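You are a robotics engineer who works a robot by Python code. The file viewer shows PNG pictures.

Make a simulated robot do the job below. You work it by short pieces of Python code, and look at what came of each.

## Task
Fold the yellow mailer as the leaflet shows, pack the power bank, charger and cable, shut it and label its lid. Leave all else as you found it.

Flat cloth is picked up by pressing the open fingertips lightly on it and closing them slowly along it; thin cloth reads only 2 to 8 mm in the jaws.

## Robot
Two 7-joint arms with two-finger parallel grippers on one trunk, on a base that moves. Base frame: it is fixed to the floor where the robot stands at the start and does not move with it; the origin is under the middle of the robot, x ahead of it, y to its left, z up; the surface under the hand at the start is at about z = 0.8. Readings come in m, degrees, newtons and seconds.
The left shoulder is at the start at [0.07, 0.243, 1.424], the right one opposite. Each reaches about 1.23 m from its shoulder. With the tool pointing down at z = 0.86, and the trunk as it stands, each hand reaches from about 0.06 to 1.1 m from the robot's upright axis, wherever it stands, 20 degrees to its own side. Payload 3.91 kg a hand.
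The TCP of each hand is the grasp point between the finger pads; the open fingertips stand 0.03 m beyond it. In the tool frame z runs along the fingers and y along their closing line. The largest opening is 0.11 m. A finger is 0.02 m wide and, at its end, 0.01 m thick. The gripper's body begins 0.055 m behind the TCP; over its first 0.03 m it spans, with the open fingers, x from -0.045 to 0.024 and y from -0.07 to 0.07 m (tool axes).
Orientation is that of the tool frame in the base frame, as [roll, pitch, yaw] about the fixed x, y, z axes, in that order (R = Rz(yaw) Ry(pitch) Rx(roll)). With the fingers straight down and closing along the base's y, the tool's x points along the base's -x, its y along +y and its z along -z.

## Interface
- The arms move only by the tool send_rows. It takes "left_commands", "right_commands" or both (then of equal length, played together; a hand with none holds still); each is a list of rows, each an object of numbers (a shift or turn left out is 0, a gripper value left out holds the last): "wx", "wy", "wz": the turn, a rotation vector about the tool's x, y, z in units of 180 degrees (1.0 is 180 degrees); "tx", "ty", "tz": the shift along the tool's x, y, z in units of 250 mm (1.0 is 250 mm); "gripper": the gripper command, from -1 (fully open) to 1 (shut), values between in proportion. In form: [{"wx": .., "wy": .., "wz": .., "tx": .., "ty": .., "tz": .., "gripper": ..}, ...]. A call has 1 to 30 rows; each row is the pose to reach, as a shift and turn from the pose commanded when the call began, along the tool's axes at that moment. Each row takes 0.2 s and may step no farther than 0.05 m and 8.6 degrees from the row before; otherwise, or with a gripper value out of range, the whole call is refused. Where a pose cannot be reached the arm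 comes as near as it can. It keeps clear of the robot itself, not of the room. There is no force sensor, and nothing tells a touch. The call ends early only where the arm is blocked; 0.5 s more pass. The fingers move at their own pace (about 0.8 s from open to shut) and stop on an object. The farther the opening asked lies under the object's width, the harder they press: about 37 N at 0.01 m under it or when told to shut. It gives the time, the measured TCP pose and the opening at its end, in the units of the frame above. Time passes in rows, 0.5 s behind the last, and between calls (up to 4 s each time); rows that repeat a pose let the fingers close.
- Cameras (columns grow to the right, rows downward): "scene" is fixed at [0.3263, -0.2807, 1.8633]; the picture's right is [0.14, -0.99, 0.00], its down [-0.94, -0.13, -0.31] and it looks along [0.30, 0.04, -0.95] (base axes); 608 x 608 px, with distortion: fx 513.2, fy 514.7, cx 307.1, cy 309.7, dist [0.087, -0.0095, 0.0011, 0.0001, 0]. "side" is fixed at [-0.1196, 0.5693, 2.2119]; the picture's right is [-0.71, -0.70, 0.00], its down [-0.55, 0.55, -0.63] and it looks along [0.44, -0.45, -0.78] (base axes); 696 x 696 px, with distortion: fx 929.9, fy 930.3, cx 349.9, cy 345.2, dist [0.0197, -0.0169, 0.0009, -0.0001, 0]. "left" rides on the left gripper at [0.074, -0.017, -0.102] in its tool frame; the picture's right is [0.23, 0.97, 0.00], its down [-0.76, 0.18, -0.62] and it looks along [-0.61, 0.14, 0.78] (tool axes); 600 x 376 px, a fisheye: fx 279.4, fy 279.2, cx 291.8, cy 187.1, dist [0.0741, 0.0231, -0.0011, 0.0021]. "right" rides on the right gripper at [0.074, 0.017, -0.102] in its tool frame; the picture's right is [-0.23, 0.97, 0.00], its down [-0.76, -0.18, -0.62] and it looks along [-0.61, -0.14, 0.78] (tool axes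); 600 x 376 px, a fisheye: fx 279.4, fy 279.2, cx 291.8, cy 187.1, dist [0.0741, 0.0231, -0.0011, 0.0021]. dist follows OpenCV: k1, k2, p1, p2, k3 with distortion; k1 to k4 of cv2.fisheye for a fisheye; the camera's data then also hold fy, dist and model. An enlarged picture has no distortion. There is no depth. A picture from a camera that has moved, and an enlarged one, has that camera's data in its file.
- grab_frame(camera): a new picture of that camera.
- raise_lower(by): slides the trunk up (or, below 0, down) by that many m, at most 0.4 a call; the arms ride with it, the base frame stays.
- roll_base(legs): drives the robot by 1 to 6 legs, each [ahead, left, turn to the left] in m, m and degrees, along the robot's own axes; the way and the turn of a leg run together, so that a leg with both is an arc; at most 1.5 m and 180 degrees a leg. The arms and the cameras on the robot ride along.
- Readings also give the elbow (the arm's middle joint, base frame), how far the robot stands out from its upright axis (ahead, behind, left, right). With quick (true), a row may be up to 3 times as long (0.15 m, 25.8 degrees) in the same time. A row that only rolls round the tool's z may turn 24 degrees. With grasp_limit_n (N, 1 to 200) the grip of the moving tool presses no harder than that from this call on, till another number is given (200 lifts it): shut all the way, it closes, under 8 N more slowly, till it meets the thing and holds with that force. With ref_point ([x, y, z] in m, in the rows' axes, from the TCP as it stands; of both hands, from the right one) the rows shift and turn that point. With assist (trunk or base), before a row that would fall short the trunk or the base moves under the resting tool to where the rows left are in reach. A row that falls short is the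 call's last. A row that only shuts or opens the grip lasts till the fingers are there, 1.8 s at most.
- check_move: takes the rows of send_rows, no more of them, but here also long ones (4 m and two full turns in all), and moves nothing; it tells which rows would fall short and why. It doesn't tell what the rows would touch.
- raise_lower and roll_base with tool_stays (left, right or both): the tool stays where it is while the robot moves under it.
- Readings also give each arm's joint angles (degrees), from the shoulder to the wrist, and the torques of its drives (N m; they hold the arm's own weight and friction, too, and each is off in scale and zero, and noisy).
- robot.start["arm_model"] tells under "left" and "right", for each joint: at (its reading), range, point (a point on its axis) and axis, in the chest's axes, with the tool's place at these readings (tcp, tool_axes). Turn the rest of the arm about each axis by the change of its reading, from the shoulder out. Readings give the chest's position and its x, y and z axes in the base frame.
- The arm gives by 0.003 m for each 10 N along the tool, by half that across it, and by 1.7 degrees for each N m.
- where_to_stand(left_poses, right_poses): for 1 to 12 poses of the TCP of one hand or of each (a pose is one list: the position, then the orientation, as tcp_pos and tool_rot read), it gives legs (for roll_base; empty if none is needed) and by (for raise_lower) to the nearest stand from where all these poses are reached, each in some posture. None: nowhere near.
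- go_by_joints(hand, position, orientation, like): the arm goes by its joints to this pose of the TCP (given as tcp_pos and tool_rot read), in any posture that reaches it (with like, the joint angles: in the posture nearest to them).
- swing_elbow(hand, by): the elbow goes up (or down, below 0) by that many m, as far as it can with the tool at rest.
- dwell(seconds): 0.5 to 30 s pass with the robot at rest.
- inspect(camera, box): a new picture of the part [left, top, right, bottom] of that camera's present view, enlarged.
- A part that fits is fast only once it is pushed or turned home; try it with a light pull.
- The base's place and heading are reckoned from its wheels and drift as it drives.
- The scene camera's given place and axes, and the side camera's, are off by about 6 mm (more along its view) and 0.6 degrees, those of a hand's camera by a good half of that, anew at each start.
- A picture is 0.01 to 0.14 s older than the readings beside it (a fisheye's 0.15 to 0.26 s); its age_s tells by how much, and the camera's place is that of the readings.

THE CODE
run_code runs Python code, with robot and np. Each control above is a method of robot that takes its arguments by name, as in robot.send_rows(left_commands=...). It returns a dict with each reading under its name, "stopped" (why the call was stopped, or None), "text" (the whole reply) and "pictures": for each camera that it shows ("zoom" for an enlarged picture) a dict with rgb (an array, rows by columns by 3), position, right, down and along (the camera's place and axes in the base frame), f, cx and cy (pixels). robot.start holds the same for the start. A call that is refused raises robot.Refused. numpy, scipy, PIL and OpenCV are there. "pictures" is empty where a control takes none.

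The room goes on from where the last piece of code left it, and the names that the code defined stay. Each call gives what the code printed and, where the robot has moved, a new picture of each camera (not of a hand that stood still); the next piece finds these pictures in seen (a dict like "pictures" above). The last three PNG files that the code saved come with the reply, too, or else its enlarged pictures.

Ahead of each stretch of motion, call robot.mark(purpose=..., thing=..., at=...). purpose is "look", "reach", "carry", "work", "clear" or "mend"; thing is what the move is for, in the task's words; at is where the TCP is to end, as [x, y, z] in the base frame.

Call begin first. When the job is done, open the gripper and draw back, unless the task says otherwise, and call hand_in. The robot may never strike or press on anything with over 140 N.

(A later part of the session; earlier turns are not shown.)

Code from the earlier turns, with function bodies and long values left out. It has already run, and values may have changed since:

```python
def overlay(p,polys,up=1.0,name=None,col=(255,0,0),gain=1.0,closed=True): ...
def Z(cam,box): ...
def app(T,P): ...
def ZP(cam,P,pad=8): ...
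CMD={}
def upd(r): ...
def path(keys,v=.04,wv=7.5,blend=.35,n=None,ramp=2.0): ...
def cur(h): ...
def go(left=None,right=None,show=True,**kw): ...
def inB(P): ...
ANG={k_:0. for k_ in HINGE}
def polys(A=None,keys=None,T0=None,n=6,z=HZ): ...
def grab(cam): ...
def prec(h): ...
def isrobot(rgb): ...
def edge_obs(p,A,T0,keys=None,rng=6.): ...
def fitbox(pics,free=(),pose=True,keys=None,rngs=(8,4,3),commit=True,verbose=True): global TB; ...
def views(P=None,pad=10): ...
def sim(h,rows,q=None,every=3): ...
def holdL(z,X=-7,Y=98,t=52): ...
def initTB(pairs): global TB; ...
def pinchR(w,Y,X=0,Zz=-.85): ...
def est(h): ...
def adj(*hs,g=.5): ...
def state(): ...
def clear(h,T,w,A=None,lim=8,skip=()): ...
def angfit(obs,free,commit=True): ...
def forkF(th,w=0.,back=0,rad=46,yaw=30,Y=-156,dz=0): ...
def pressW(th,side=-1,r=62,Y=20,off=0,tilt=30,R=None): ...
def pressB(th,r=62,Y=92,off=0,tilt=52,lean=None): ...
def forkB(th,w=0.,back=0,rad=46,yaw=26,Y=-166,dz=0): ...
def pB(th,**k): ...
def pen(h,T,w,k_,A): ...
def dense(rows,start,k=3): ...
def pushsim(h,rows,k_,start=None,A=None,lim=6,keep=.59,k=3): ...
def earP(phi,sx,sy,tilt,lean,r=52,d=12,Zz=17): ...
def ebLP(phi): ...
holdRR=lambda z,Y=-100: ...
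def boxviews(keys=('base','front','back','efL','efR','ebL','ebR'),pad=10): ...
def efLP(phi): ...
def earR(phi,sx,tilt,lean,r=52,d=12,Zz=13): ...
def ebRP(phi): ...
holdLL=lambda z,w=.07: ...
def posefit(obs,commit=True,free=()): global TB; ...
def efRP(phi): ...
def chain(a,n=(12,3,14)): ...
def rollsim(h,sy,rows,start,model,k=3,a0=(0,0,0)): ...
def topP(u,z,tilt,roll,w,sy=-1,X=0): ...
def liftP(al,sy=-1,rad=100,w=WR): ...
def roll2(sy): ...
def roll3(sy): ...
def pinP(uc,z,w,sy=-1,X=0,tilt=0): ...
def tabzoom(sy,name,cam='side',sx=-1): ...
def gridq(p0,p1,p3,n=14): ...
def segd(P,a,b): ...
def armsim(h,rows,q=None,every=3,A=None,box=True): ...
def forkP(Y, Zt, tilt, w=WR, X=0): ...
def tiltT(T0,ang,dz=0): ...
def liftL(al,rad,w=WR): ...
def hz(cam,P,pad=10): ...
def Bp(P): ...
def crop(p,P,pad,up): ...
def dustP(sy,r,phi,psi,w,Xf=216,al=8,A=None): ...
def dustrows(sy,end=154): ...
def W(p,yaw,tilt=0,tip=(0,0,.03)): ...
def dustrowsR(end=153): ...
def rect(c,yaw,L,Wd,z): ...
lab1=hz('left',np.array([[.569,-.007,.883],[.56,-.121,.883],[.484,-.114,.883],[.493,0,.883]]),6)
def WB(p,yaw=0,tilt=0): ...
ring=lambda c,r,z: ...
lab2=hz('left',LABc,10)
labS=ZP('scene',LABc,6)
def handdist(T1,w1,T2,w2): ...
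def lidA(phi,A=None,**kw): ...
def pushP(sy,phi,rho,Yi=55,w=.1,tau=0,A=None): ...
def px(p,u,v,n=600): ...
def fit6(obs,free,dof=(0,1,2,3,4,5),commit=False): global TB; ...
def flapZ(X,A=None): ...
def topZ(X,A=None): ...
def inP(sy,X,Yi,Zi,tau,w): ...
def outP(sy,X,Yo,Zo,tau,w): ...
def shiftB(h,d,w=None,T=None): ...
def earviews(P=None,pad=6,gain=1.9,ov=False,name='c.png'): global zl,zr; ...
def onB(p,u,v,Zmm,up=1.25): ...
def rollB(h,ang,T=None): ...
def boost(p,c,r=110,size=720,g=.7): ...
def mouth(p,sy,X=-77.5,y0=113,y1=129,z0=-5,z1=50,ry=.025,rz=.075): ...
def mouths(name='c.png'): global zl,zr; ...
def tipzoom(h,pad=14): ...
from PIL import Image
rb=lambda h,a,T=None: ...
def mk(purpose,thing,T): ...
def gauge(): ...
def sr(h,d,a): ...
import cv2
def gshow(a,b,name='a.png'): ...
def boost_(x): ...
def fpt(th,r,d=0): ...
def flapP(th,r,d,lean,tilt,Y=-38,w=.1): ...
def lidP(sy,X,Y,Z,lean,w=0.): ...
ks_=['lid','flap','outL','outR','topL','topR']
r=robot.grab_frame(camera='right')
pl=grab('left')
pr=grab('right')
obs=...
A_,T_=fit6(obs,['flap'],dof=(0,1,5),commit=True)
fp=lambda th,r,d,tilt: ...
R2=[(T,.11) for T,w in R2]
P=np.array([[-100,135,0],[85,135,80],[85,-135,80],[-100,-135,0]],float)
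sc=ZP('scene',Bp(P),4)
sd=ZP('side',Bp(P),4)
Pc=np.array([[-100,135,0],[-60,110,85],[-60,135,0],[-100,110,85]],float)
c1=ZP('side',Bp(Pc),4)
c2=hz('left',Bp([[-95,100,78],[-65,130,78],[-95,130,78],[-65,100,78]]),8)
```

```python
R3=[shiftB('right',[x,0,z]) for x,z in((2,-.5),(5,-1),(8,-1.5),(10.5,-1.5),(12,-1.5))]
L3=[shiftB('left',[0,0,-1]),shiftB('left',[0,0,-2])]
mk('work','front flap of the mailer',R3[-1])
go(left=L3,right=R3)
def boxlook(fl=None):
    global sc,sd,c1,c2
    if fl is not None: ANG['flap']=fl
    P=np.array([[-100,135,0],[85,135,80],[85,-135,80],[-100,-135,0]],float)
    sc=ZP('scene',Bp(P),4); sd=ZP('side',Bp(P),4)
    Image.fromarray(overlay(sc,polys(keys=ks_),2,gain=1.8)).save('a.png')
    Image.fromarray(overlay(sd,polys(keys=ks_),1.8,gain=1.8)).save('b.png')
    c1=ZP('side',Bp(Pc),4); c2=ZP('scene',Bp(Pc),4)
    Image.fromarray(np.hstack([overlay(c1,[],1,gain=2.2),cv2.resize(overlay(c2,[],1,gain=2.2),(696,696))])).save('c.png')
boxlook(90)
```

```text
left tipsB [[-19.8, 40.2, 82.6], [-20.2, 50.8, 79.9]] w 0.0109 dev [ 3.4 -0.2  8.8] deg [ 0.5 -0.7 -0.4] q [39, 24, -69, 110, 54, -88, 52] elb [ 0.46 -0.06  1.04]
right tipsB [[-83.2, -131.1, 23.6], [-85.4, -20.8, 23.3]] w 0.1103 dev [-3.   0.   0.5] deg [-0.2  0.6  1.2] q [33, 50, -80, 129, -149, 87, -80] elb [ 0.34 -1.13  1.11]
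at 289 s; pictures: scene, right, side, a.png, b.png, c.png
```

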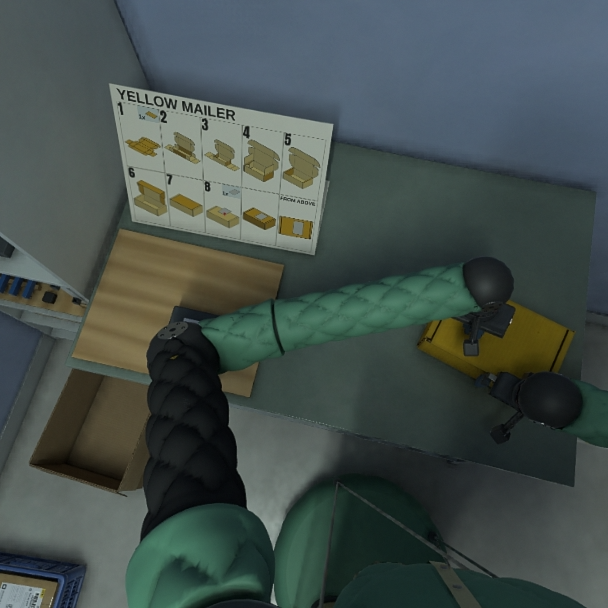

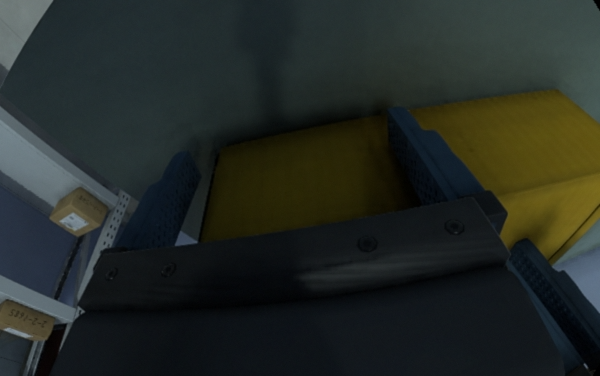

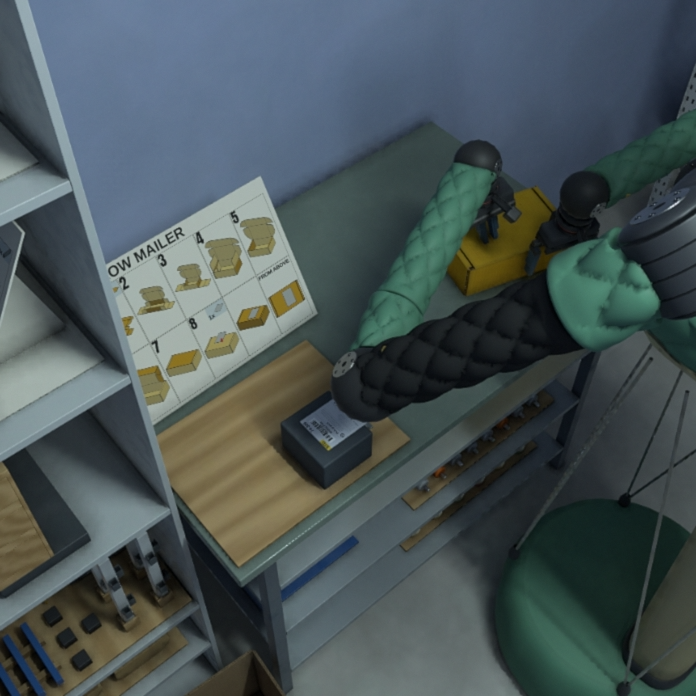

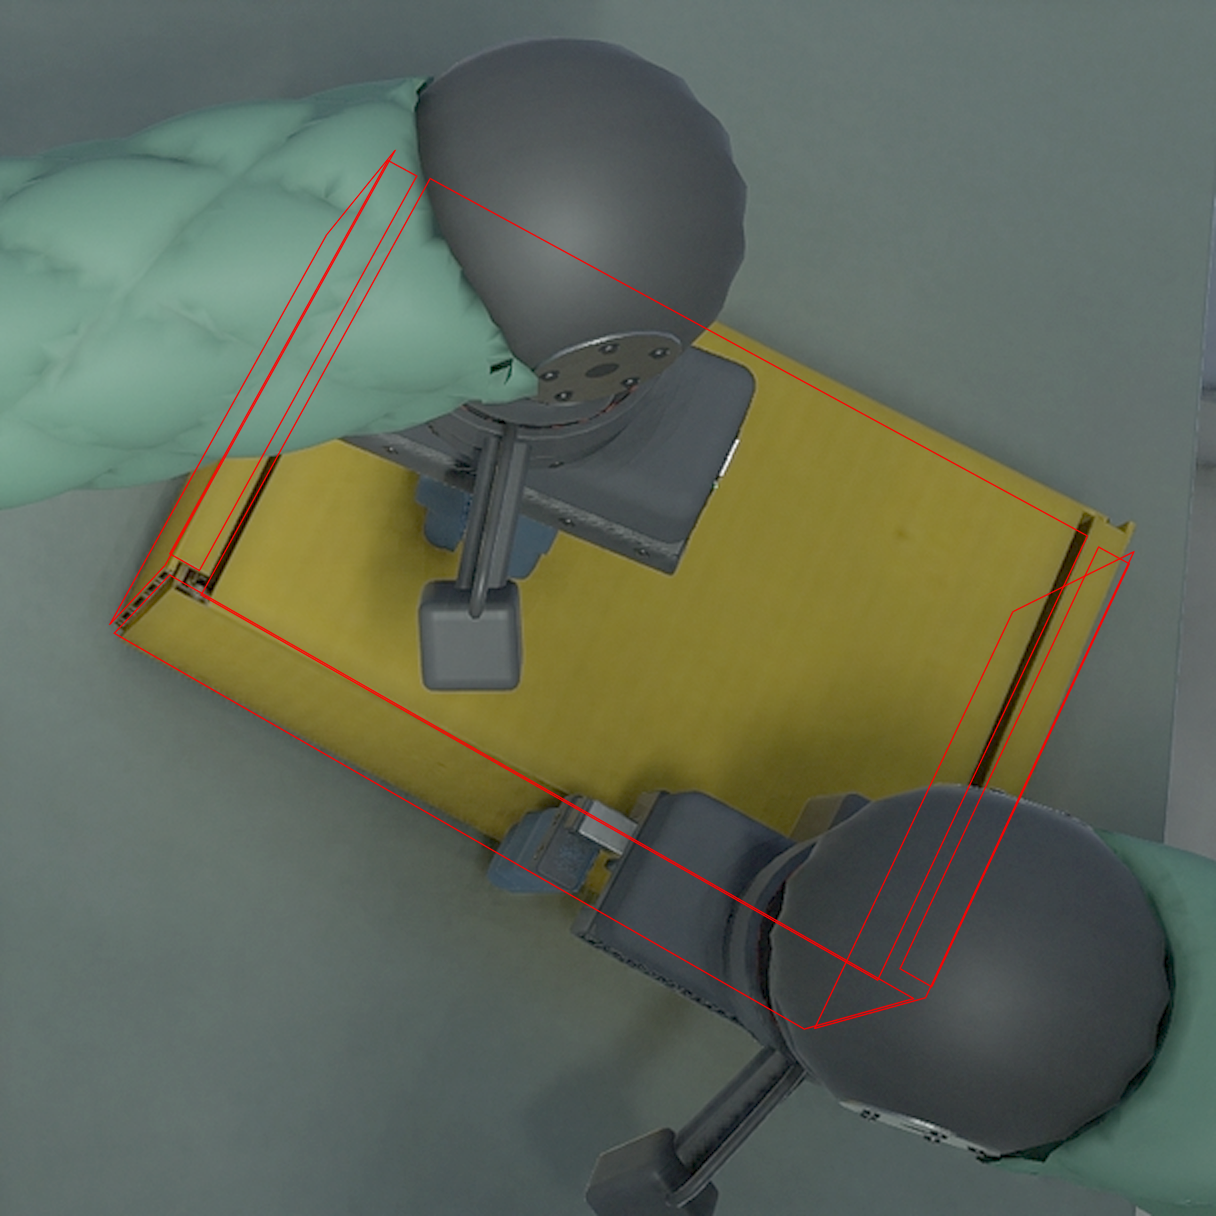

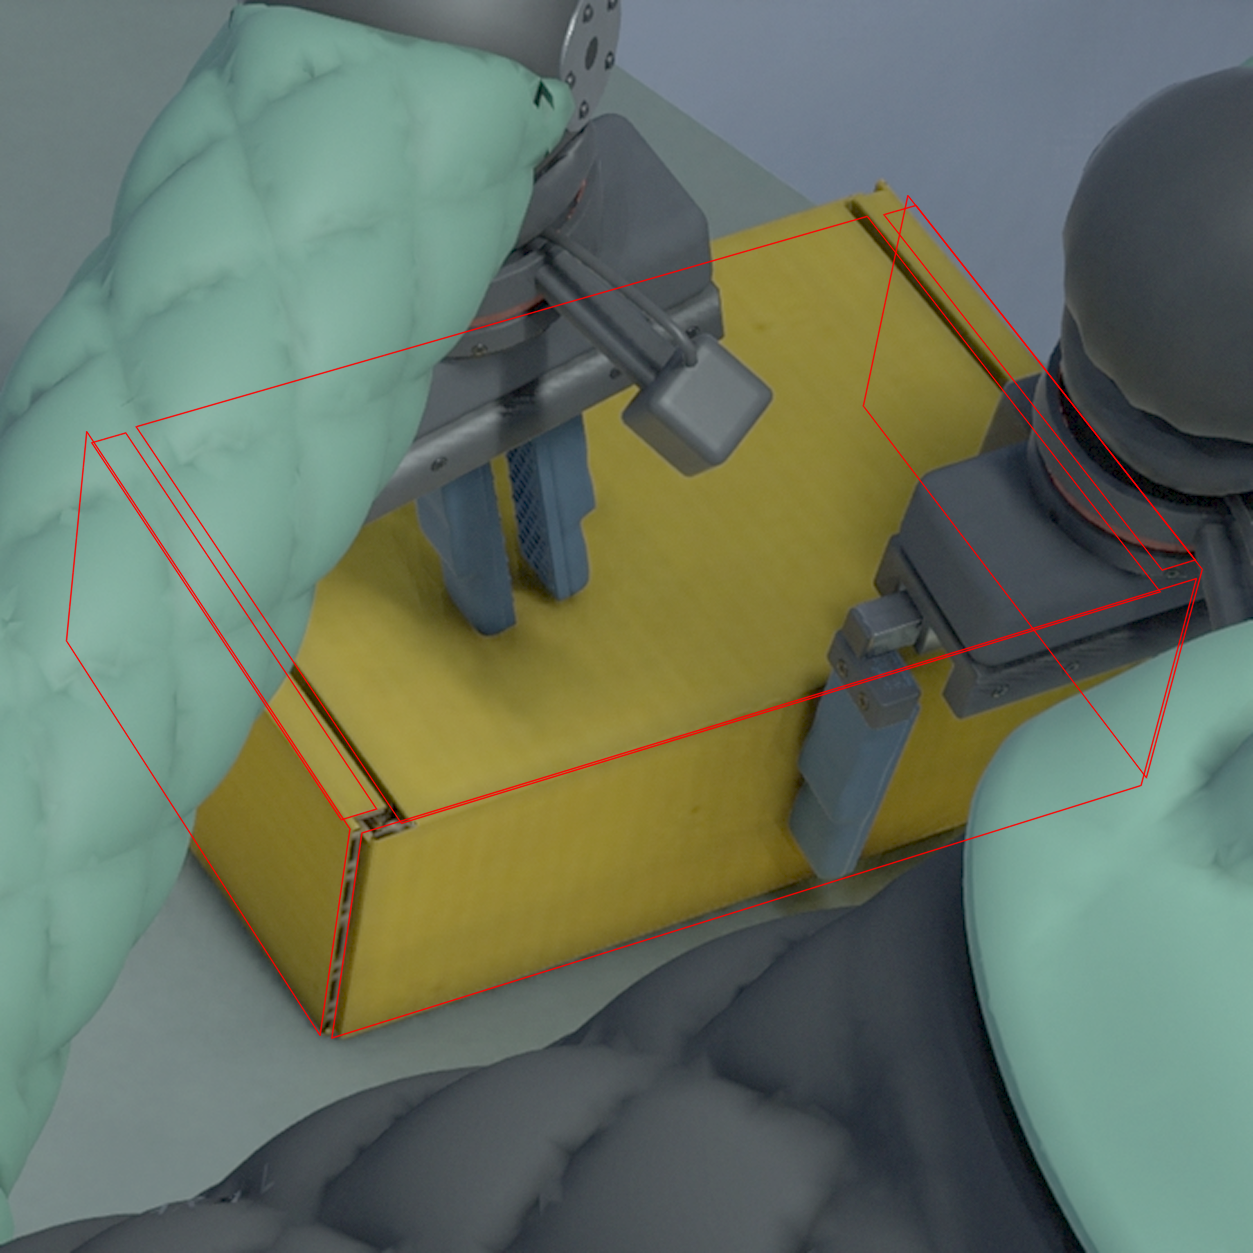

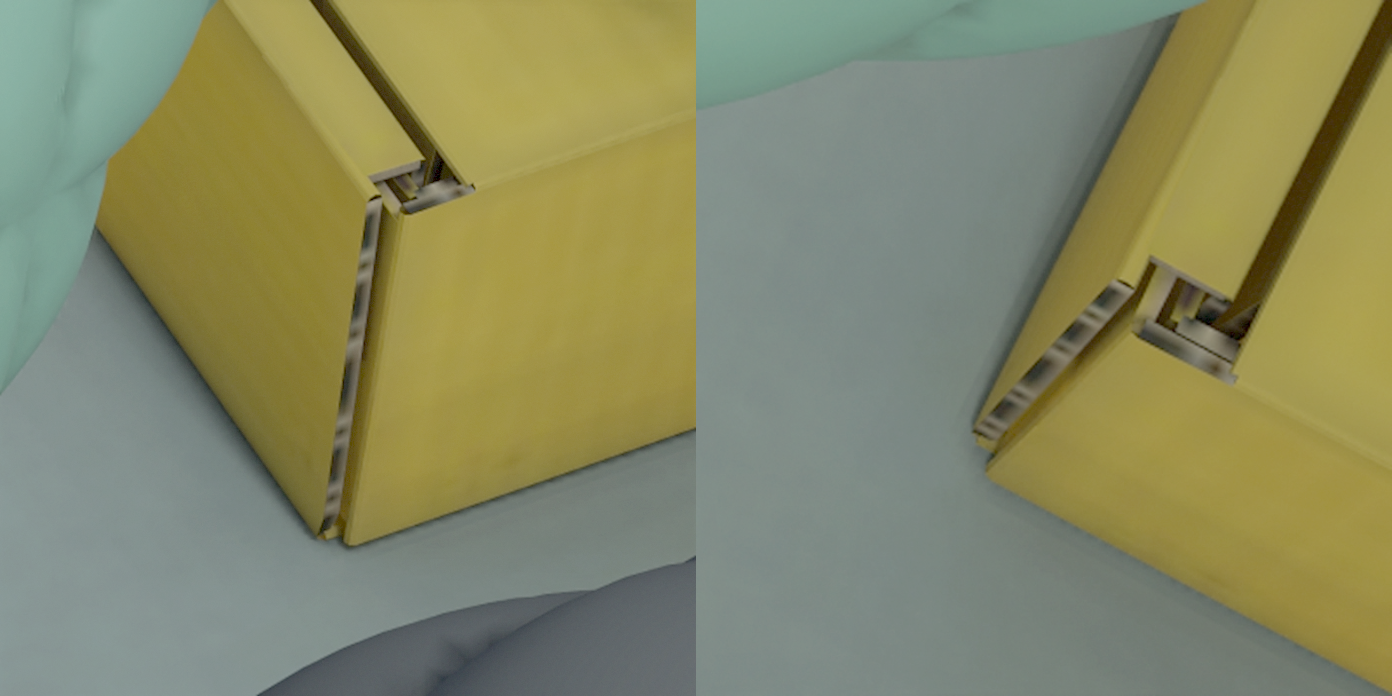

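```python
r=robot.dwell(seconds=3); upd(r)
c1h,c2h=c1,c2
R4=path([cur('right'),shiftB('right',[-14,0,1]),shiftB('right',[-40,-5,25])],v=.012)
mk('clear','front flap of the mailer',R4[-1])
go(right=R4)
boxlook()
```

```text
left tipsB [[-20.0, 40.2, 82.5], [-20.3, 50.7, 79.7]] w 0.0109 dev [ 3.2 -0.2  8.6] deg [ 0.4 -0.7 -0.5] q [39, 25, -69, 110, 54, -88, 52] elb [ 0.46 -0.06  1.04]
right tipsB [[-121.3, -135.4, 47.9], [-121.4, -25.1, 47.6]] w 0.1103 dev [-0.4  0.9 -0.2] deg [-0.1 -0.1  0.1] q [32, 50, -80, 134, -151, 92, -76] elb [ 0.33 -1.13  1.11]
at 293 s; pictures: scene, right, side, a.png, b.png, c.png
```

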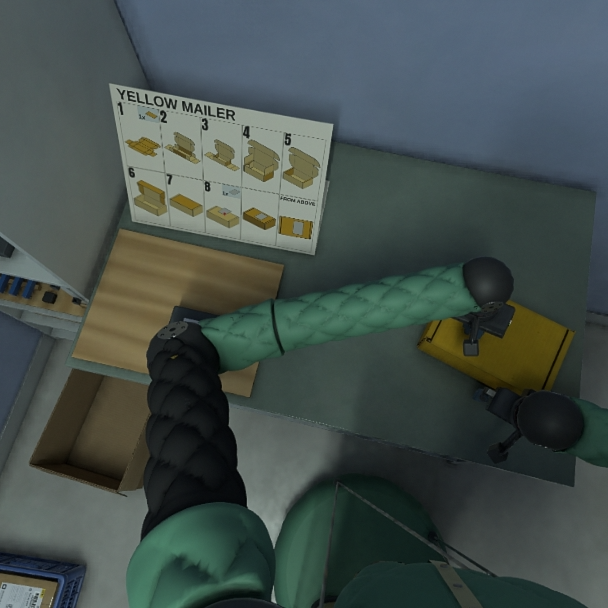

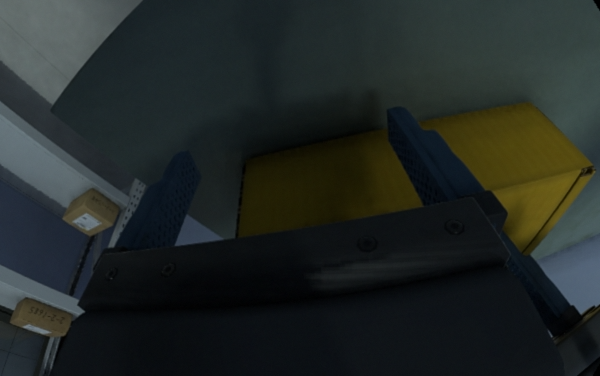

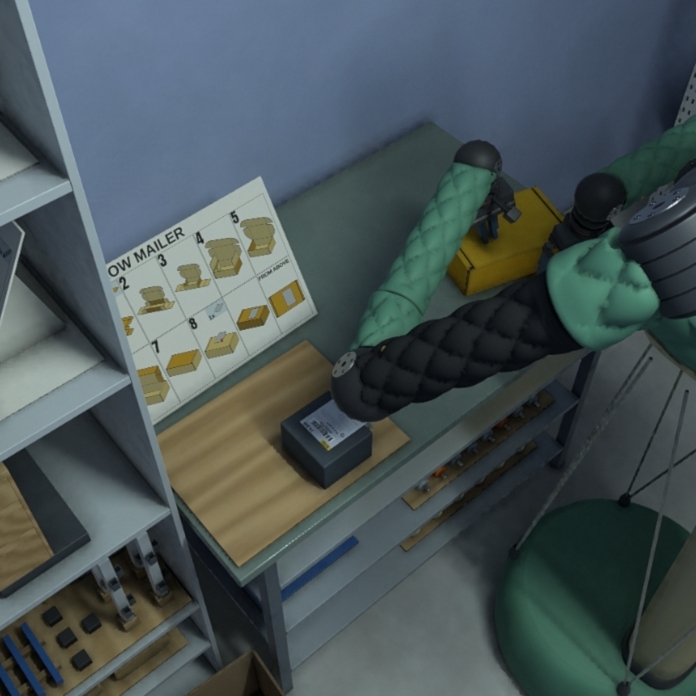

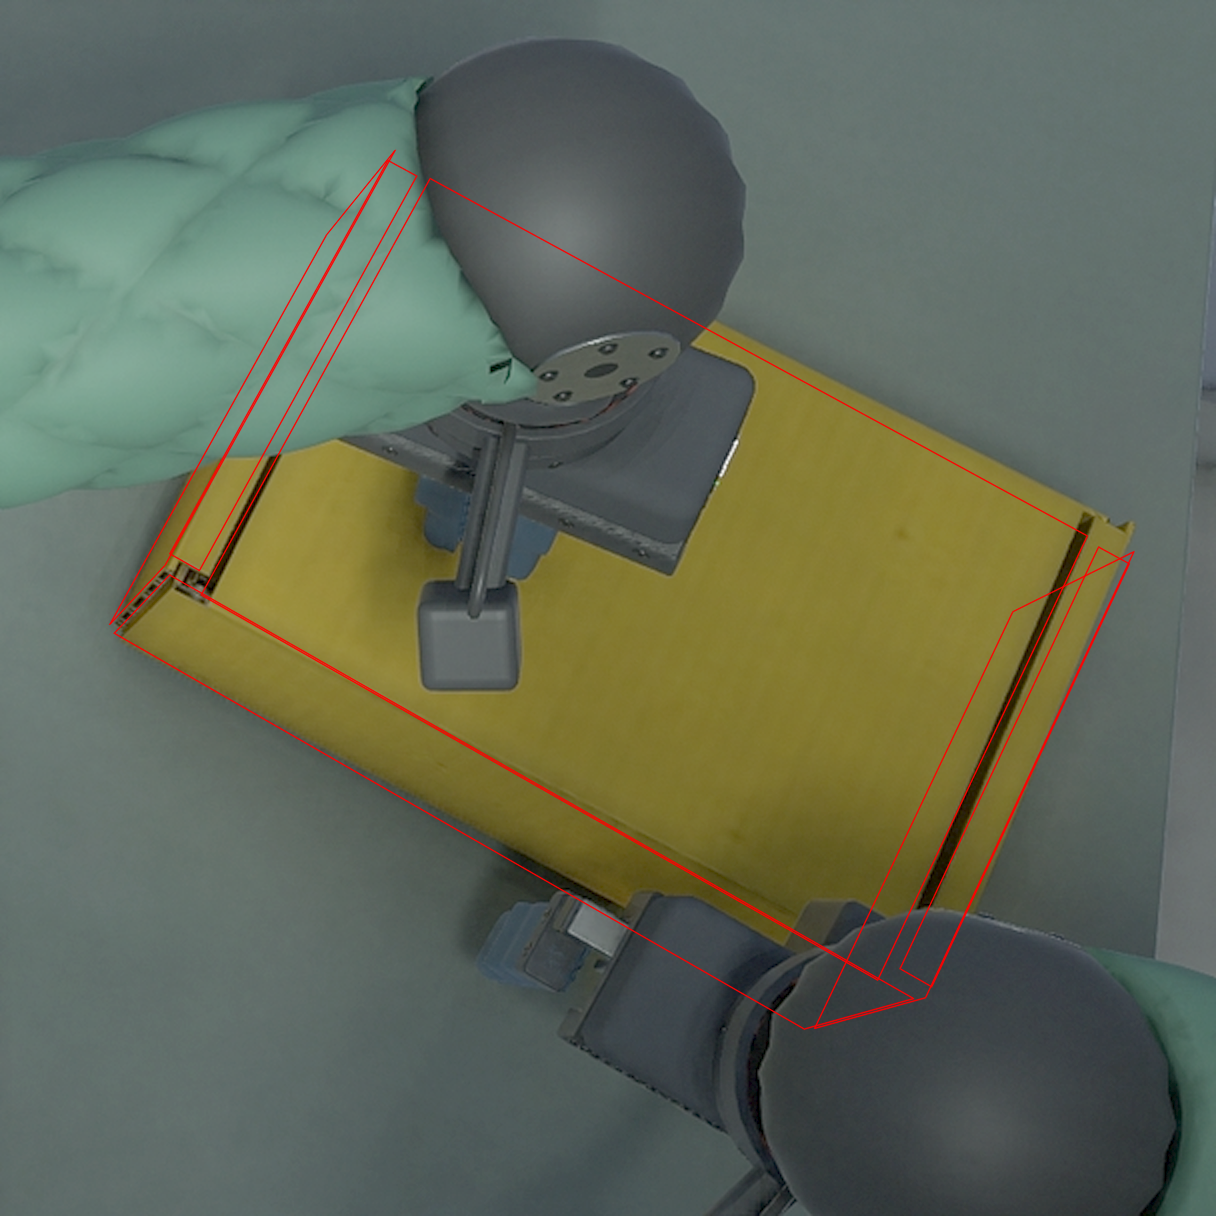

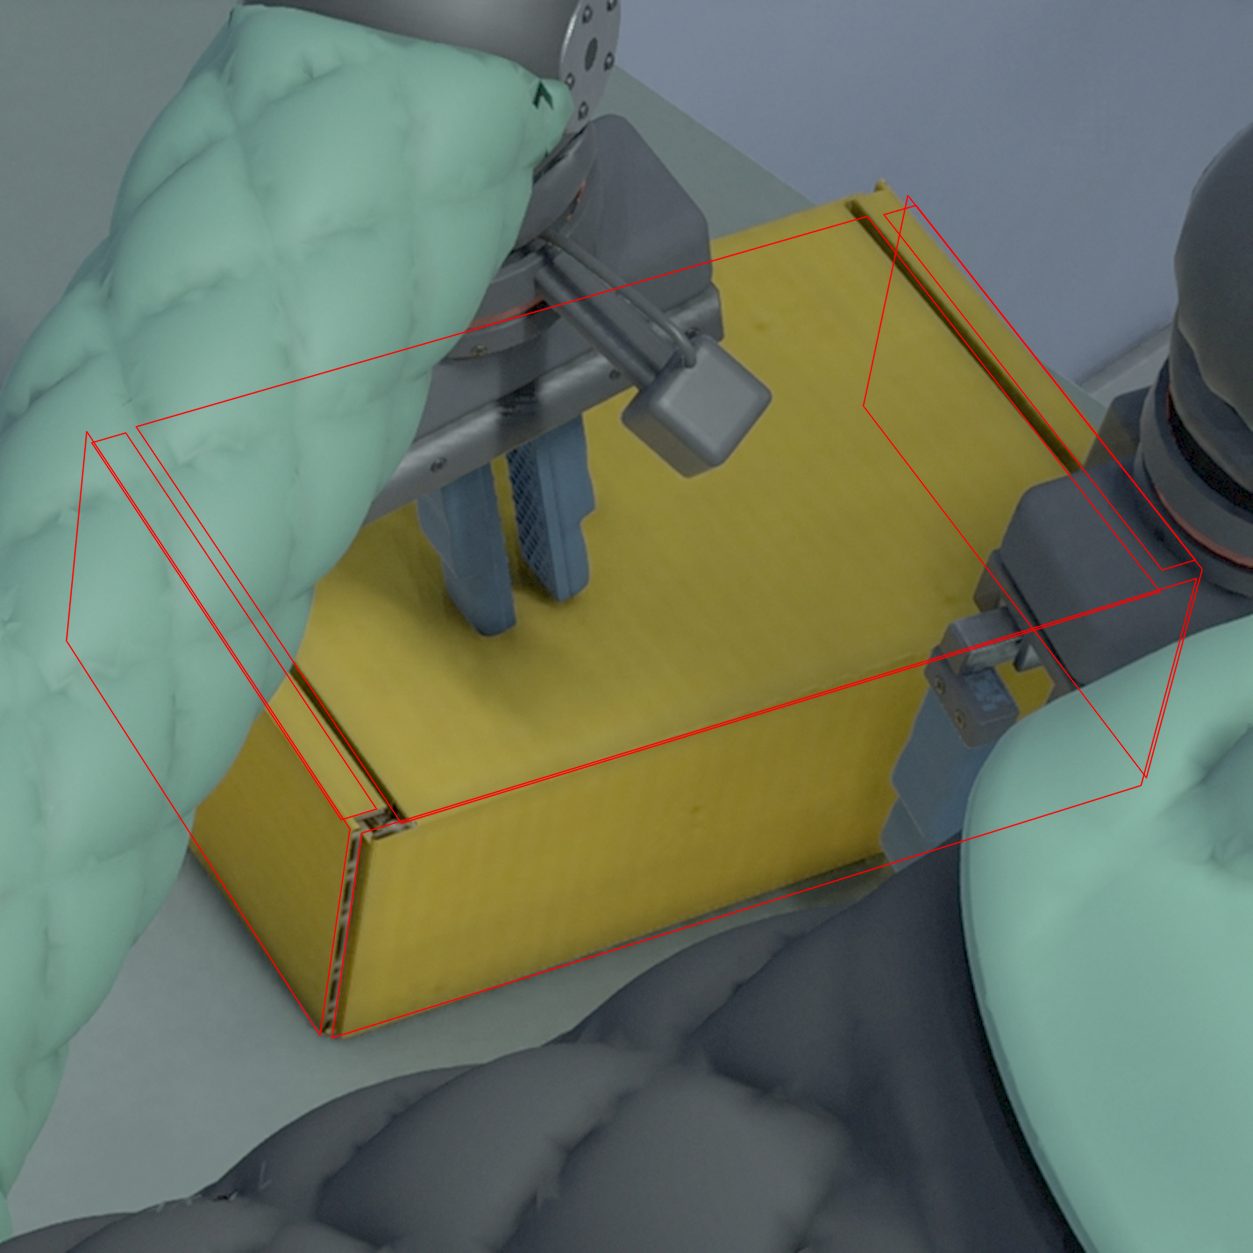

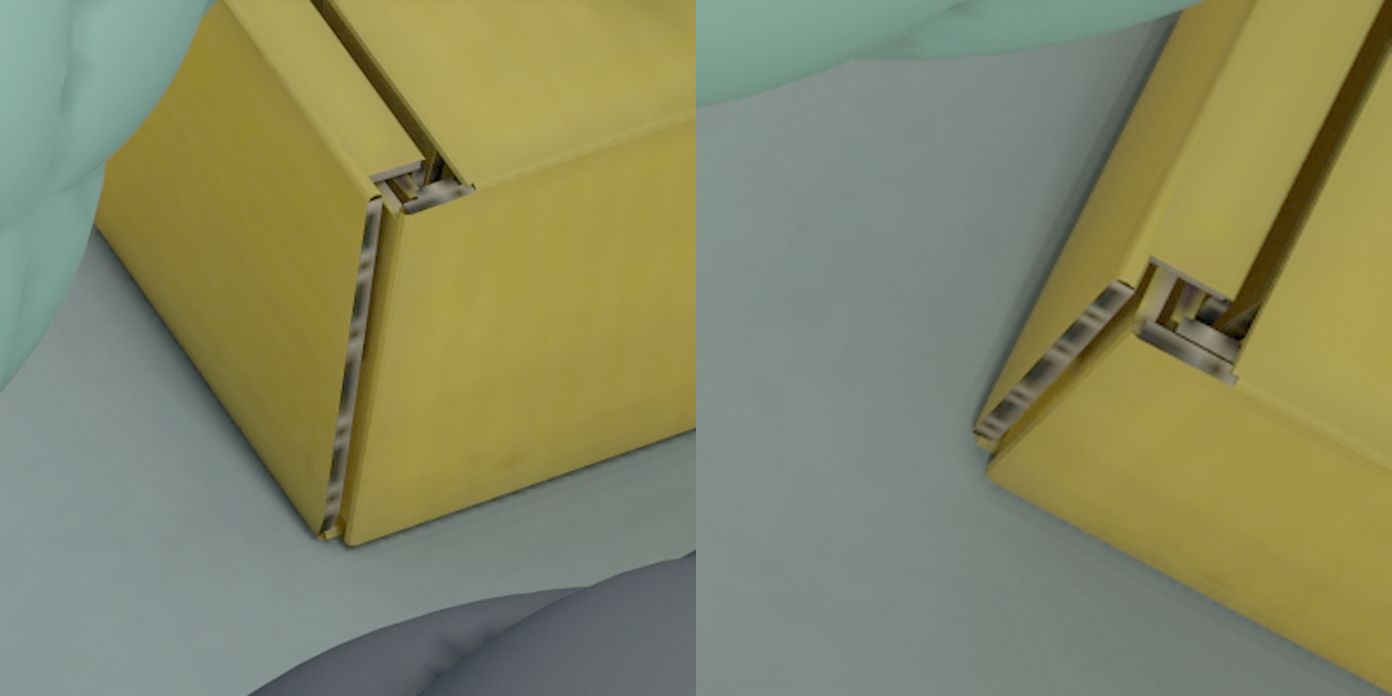

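```python
def insp(cam,box): return robot.inspect(camera=cam,box=box)['pictures']['zoom']
z1=Z('scene',[200,178,322,262]); z2=Z('scene',[268,196,324,252]); z3=Z('side',[255,262,320,327])
Image.fromarray(overlay(z1,[],2,gain=1.3)).save('a.png')
Image.fromarray(np.hstack([overlay(z2,[],696/608,gain=1.3)[:696],overlay(z3,[],1,gain=1.3)])).save('b.png')
z4=Z('side',[275,385,385,495])
Image.fromarray(overlay(z4,[],1.6,gain=1.6)).save('c.png')
```

```text
at 293 s; pictures: a.png, b.png, c.png
```

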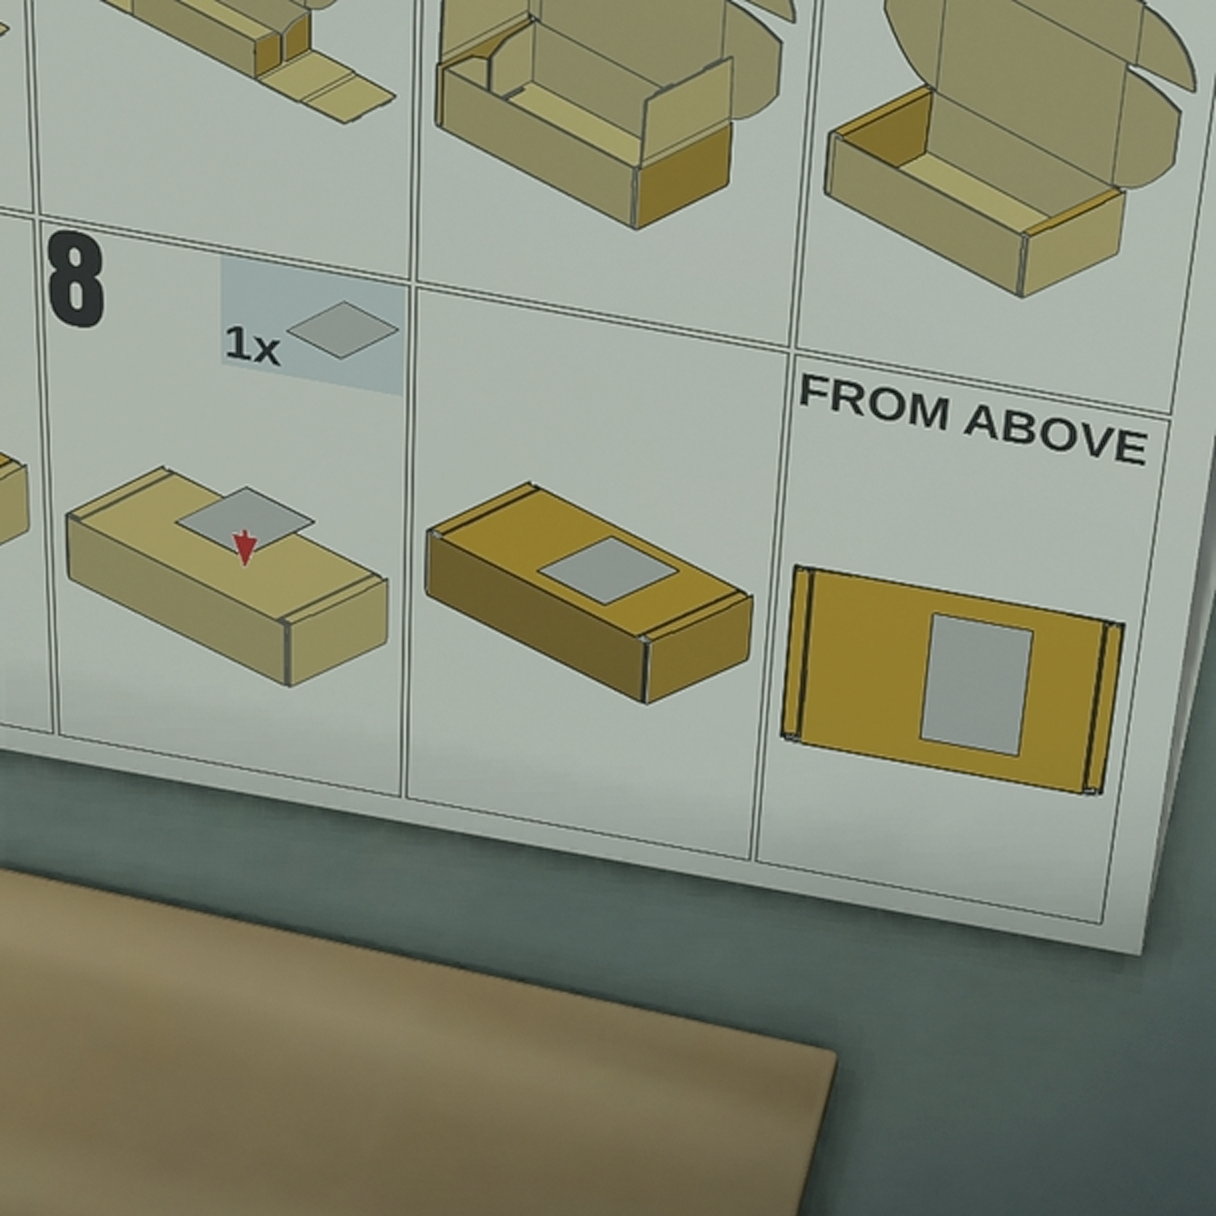

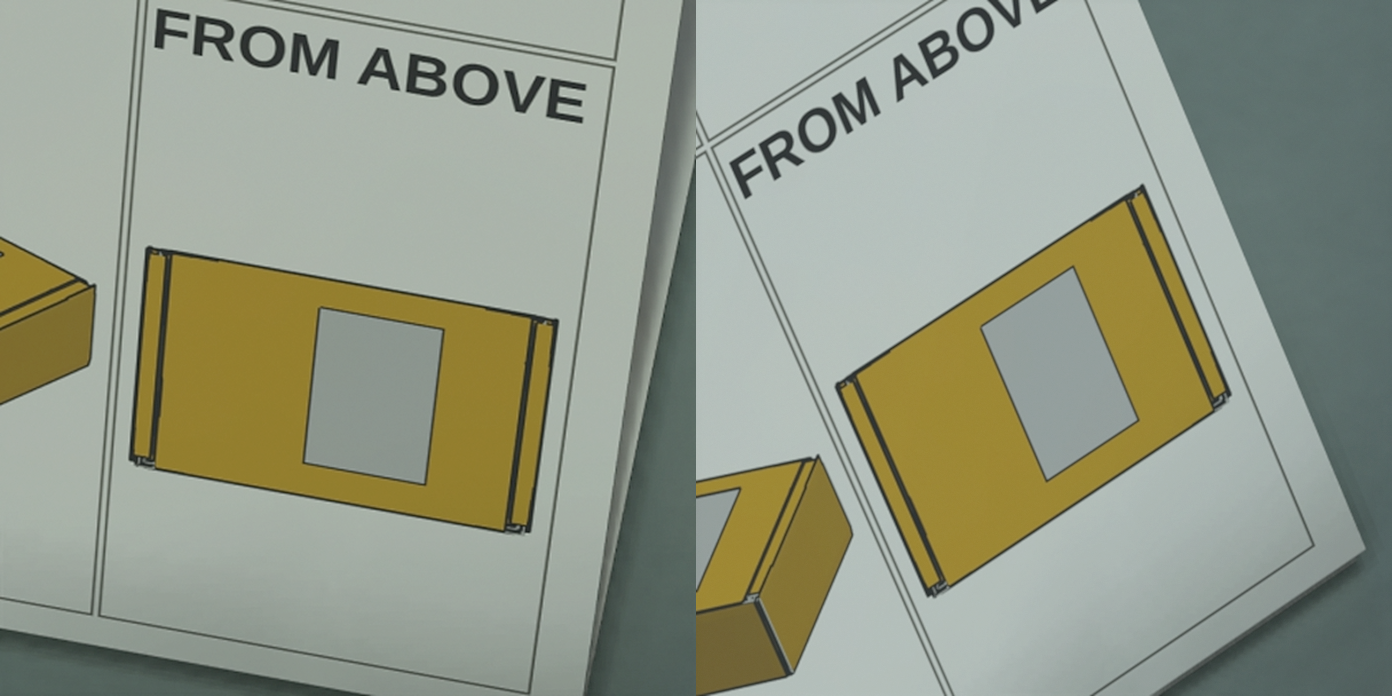

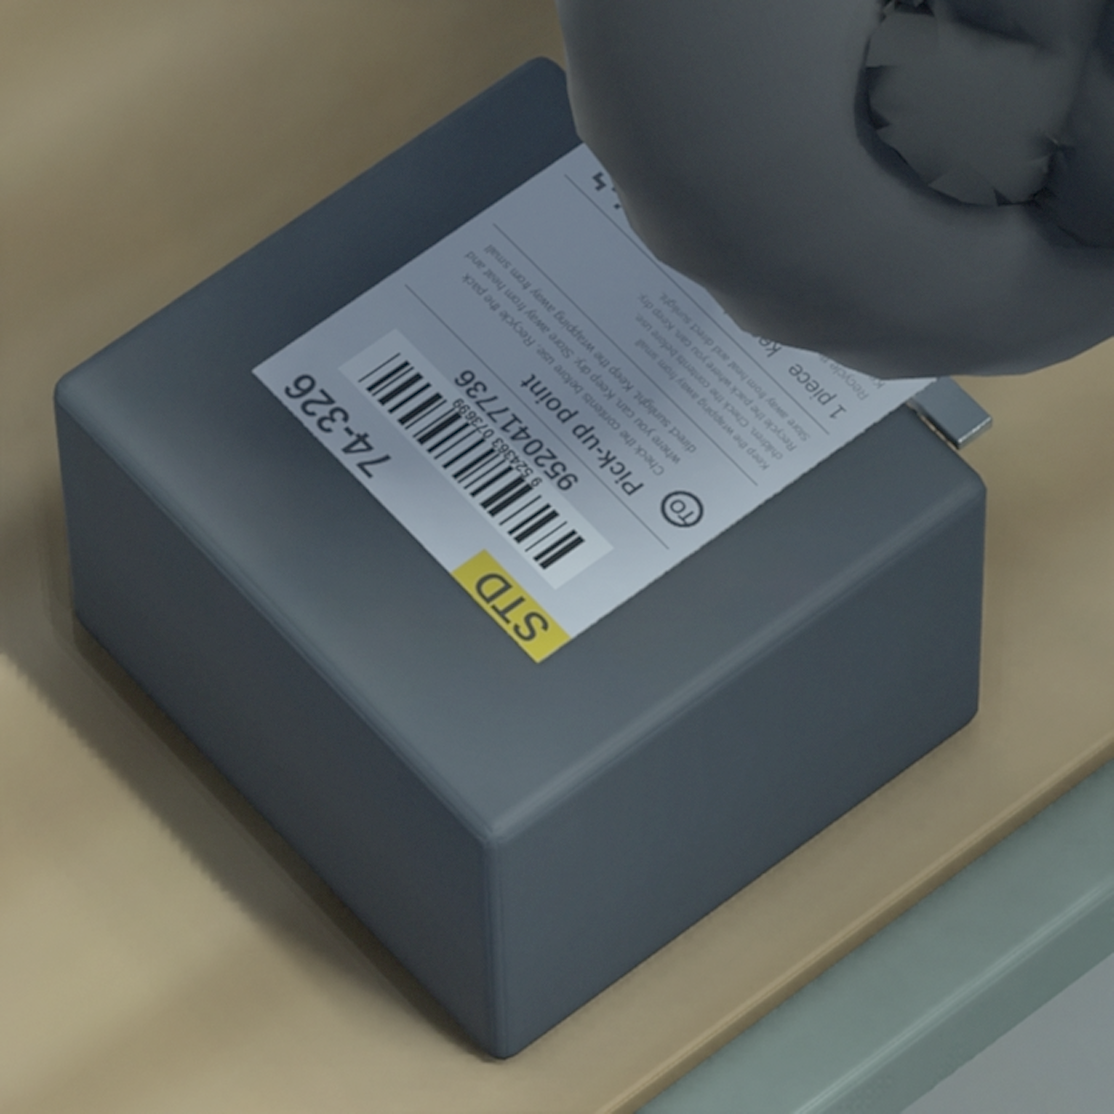

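```python
dst=np.float32([[78,126],[78,-126],[-78,-126],[-78,126]])
for src,lab in (([[147,246.5],[558,319],[530.5,531],[130,461]],[[319,307],[444,328],[426,485],[303,462]]),([[837,383],[1143,185],[1230,395],[928,596]],[[981,328],[1074,267],[1139,420],[1046,482]])):
    H=cv2.getPerspectiveTransform(np.float32(src),dst); L=cv2.perspectiveTransform(np.float32([lab]),H)[0]; print(np.round(L,1).tolist(),L.mean(0))
ims=[]
for n in ['labS','gs','lab1','lab2','lab3','PL','PL3','PL4']:
    p=globals().get(n)
    if isinstance(p,dict) and 'rgb' in p:
        print(n,p['rgb'].shape,np.round(p['position'],3),p['f'])
        im=np.zeros((600,600,3),np.uint8); x=p['rgb']; s=600/max(x.shape[:2]); x=cv2.resize(x,None,fx=s,fy=s); im[:x.shape[0],:x.shape[1]]=np.clip(x*1.6,0,255); ims.append(im)
while len(ims)%3: ims.append(ims[0]*0)
Image.fromarray(np.vstack([np.hstack(ims[i:i+3]) for i in range(0,len(ims),3)])).save('a.png')
```

```text
[[56.79999923706055, 18.899999618530273], [57.5, -58.0], [-57.599998474121094, -58.099998474121094], [-56.5, 19.100000381469727]] [  0.0601 -19.5114]
[[56.0, 19.100000381469727], [56.400001525878906, -58.0], [-57.29999923706055, -58.70000076293945], [-57.5, 19.100000381469727]] [ -0.586  -19.6462]
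labS (608, 608, 3) [ 0.318 -0.278  1.871] 3921.6
gs (608, 608, 3) [ 0.318 -0.278  1.871] 1670.2
lab1 (600, 600, 3) [0.467 0.081 1.015] 465.0
lab2 (600, 600, 3) [ 0.682 -0.138  0.994] 481.5
lab3 (600, 600, 3) [ 0.684 -0.141  0.937] 462.9
PL (376, 600, 3) [0.467 0.081 1.015] 279.4
PL3 (376, 600, 3) [ 0.682 -0.138  0.994] 279.4
PL4 (376, 600, 3) [ 0.684 -0.141  0.937] 279.4
at 293 s; pictures: a.png
```

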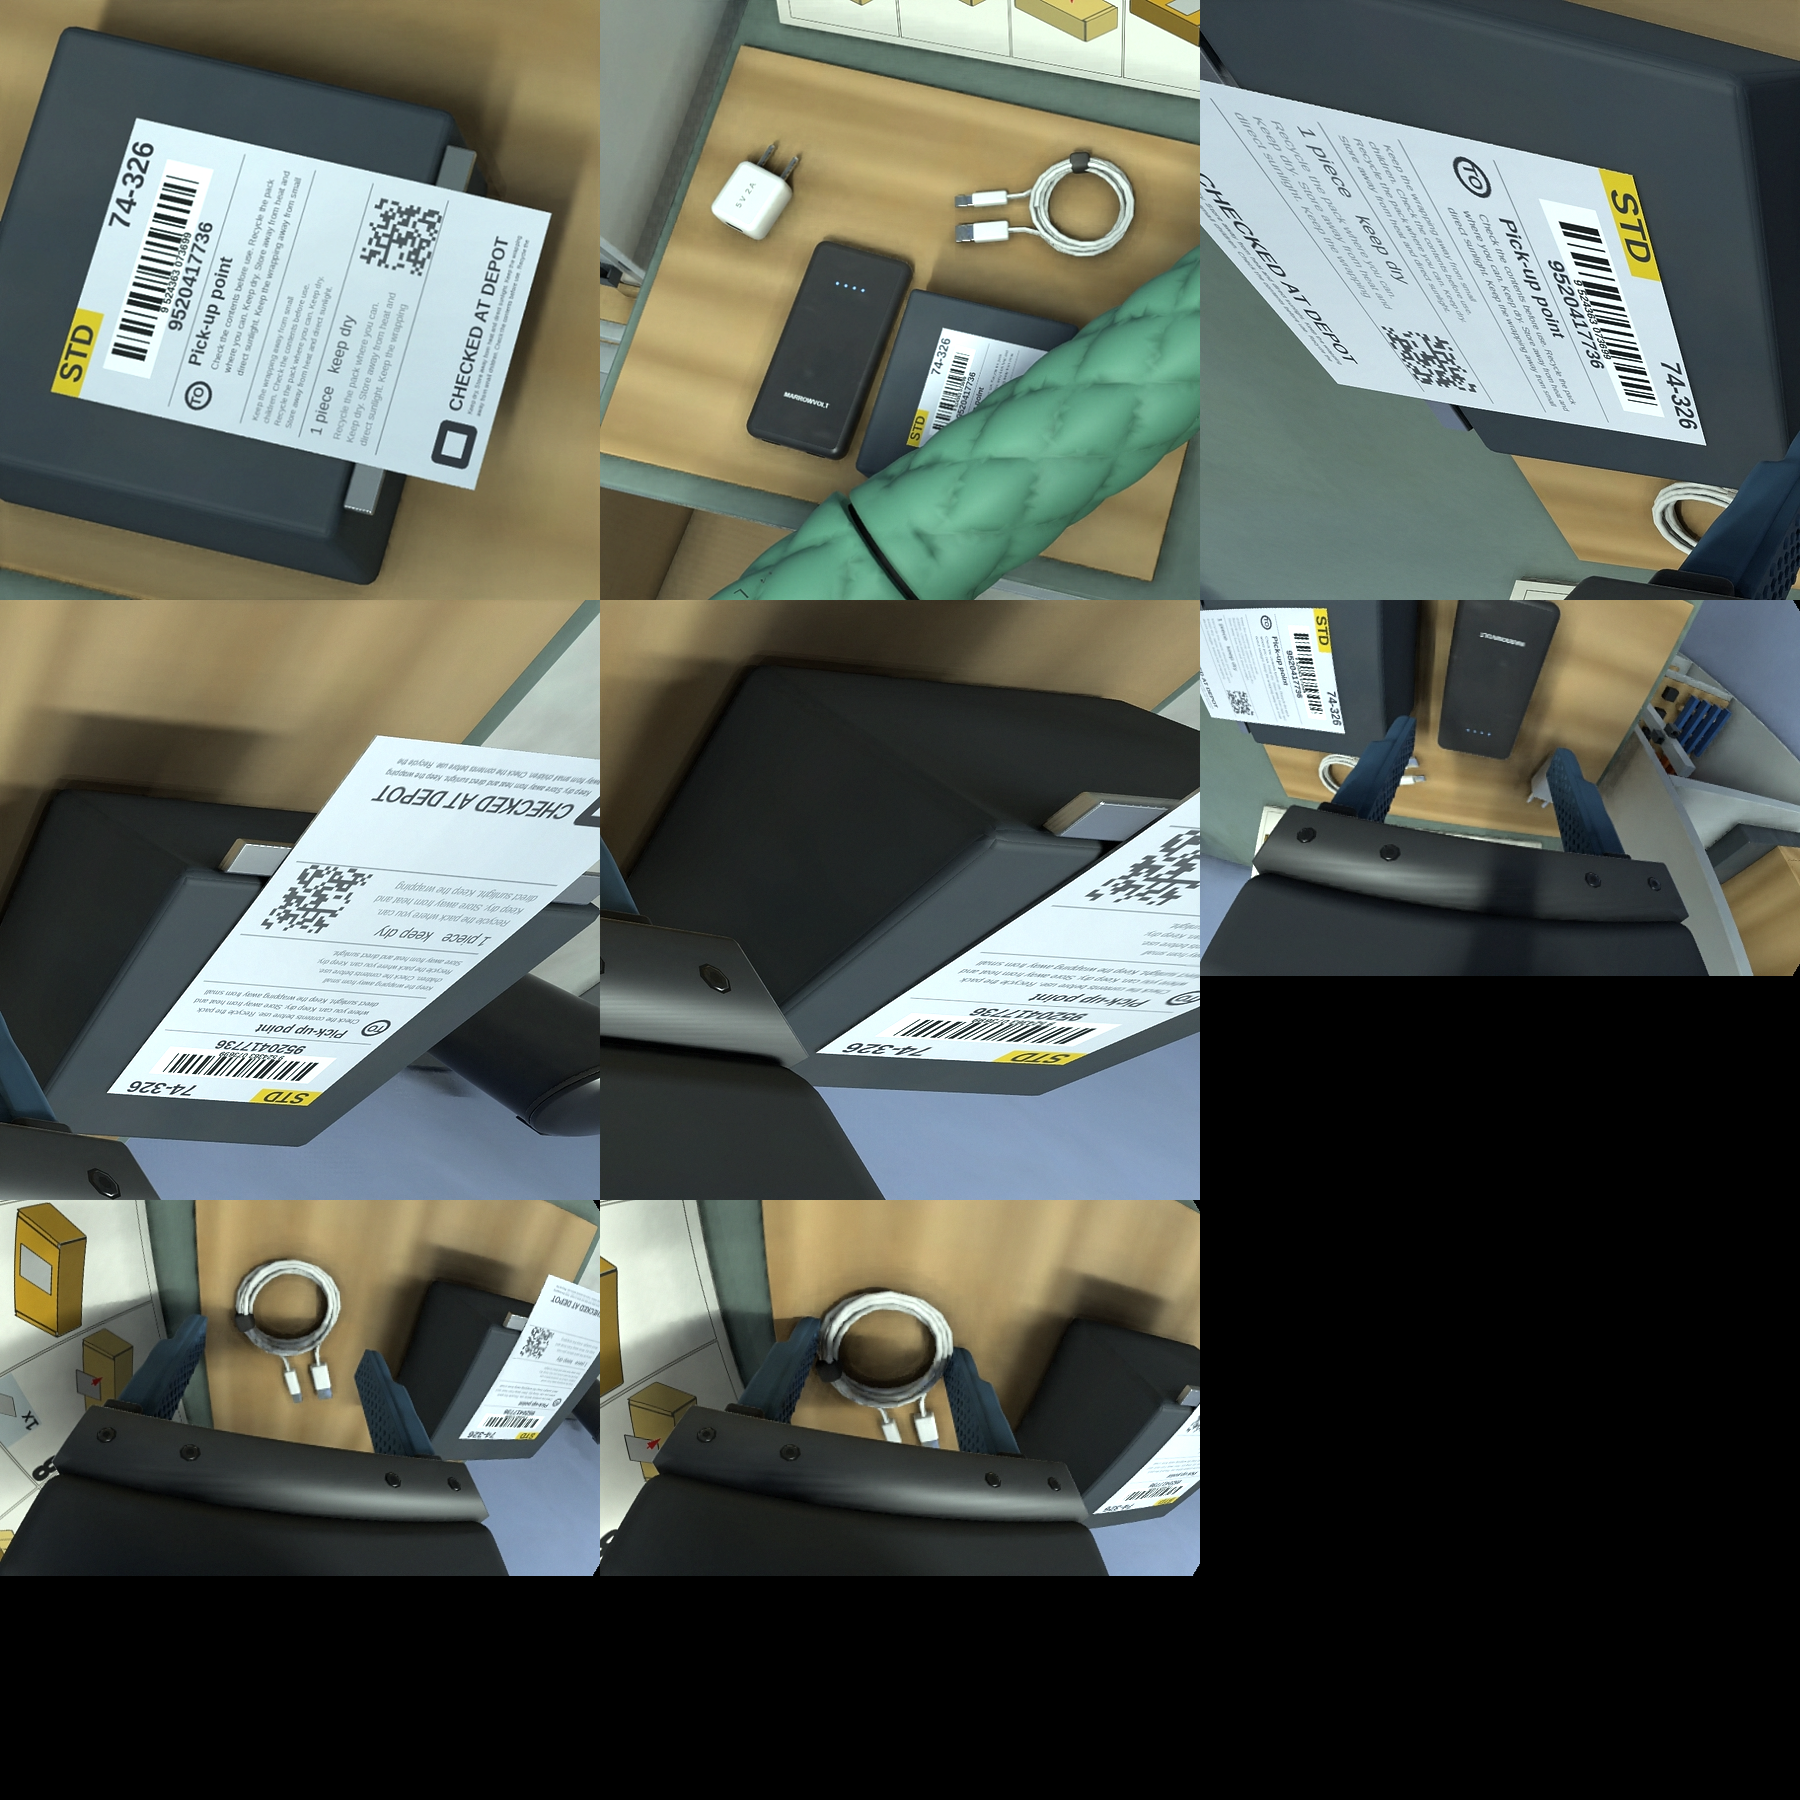

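```python
pr=grab('right'); pl=grab('left')
obs=[(sc,2,'outL',(-78,203),(171,571)),(sc,2,'outR',(78,-203),(1133,524)),(sc,2,'outL',(-78,124.5),(116,624)),
(sd,1.8,'outL',(-78,203),(355,829)),(sd,1.8,'outL',(-78,124.5),(325,1032)),(sd,1.8,'outR',(78,-203),(883,181))]
ANG['flap']=90.5
A_,T_=fit6(obs,[],dof=(0,1,5),commit=True)
ob={'TL':[(labS,(52*608/600,392*608/600)),(lab1,(1633-1200,175)),(lab2,(309,1105-600)),(z4,(538/1.6,662/1.6))],
'TR':[(labS,(137*608/600,118*608/600)),(lab1,(1705-1200,444)),(lab2,(107,1092-600)),(z4,(252/1.6,372/1.6))],
'BR':[(labS,(551*608/600,213*608/600)),(lab1,(1338-1200,383)),(lab2,(377,736-600))]}
LABOBS=ob
```

```text
pos [ 623.3 -630.1  802.5] rpy [  0.    0.  -21.5] {} res [-0.5 -1.   0.6 -0.  -0.7  0.9  0.1 -0.5  0.1  0.4  0.1 -0.5]
at 293 s; pictures: none, as the robot has not moved
```

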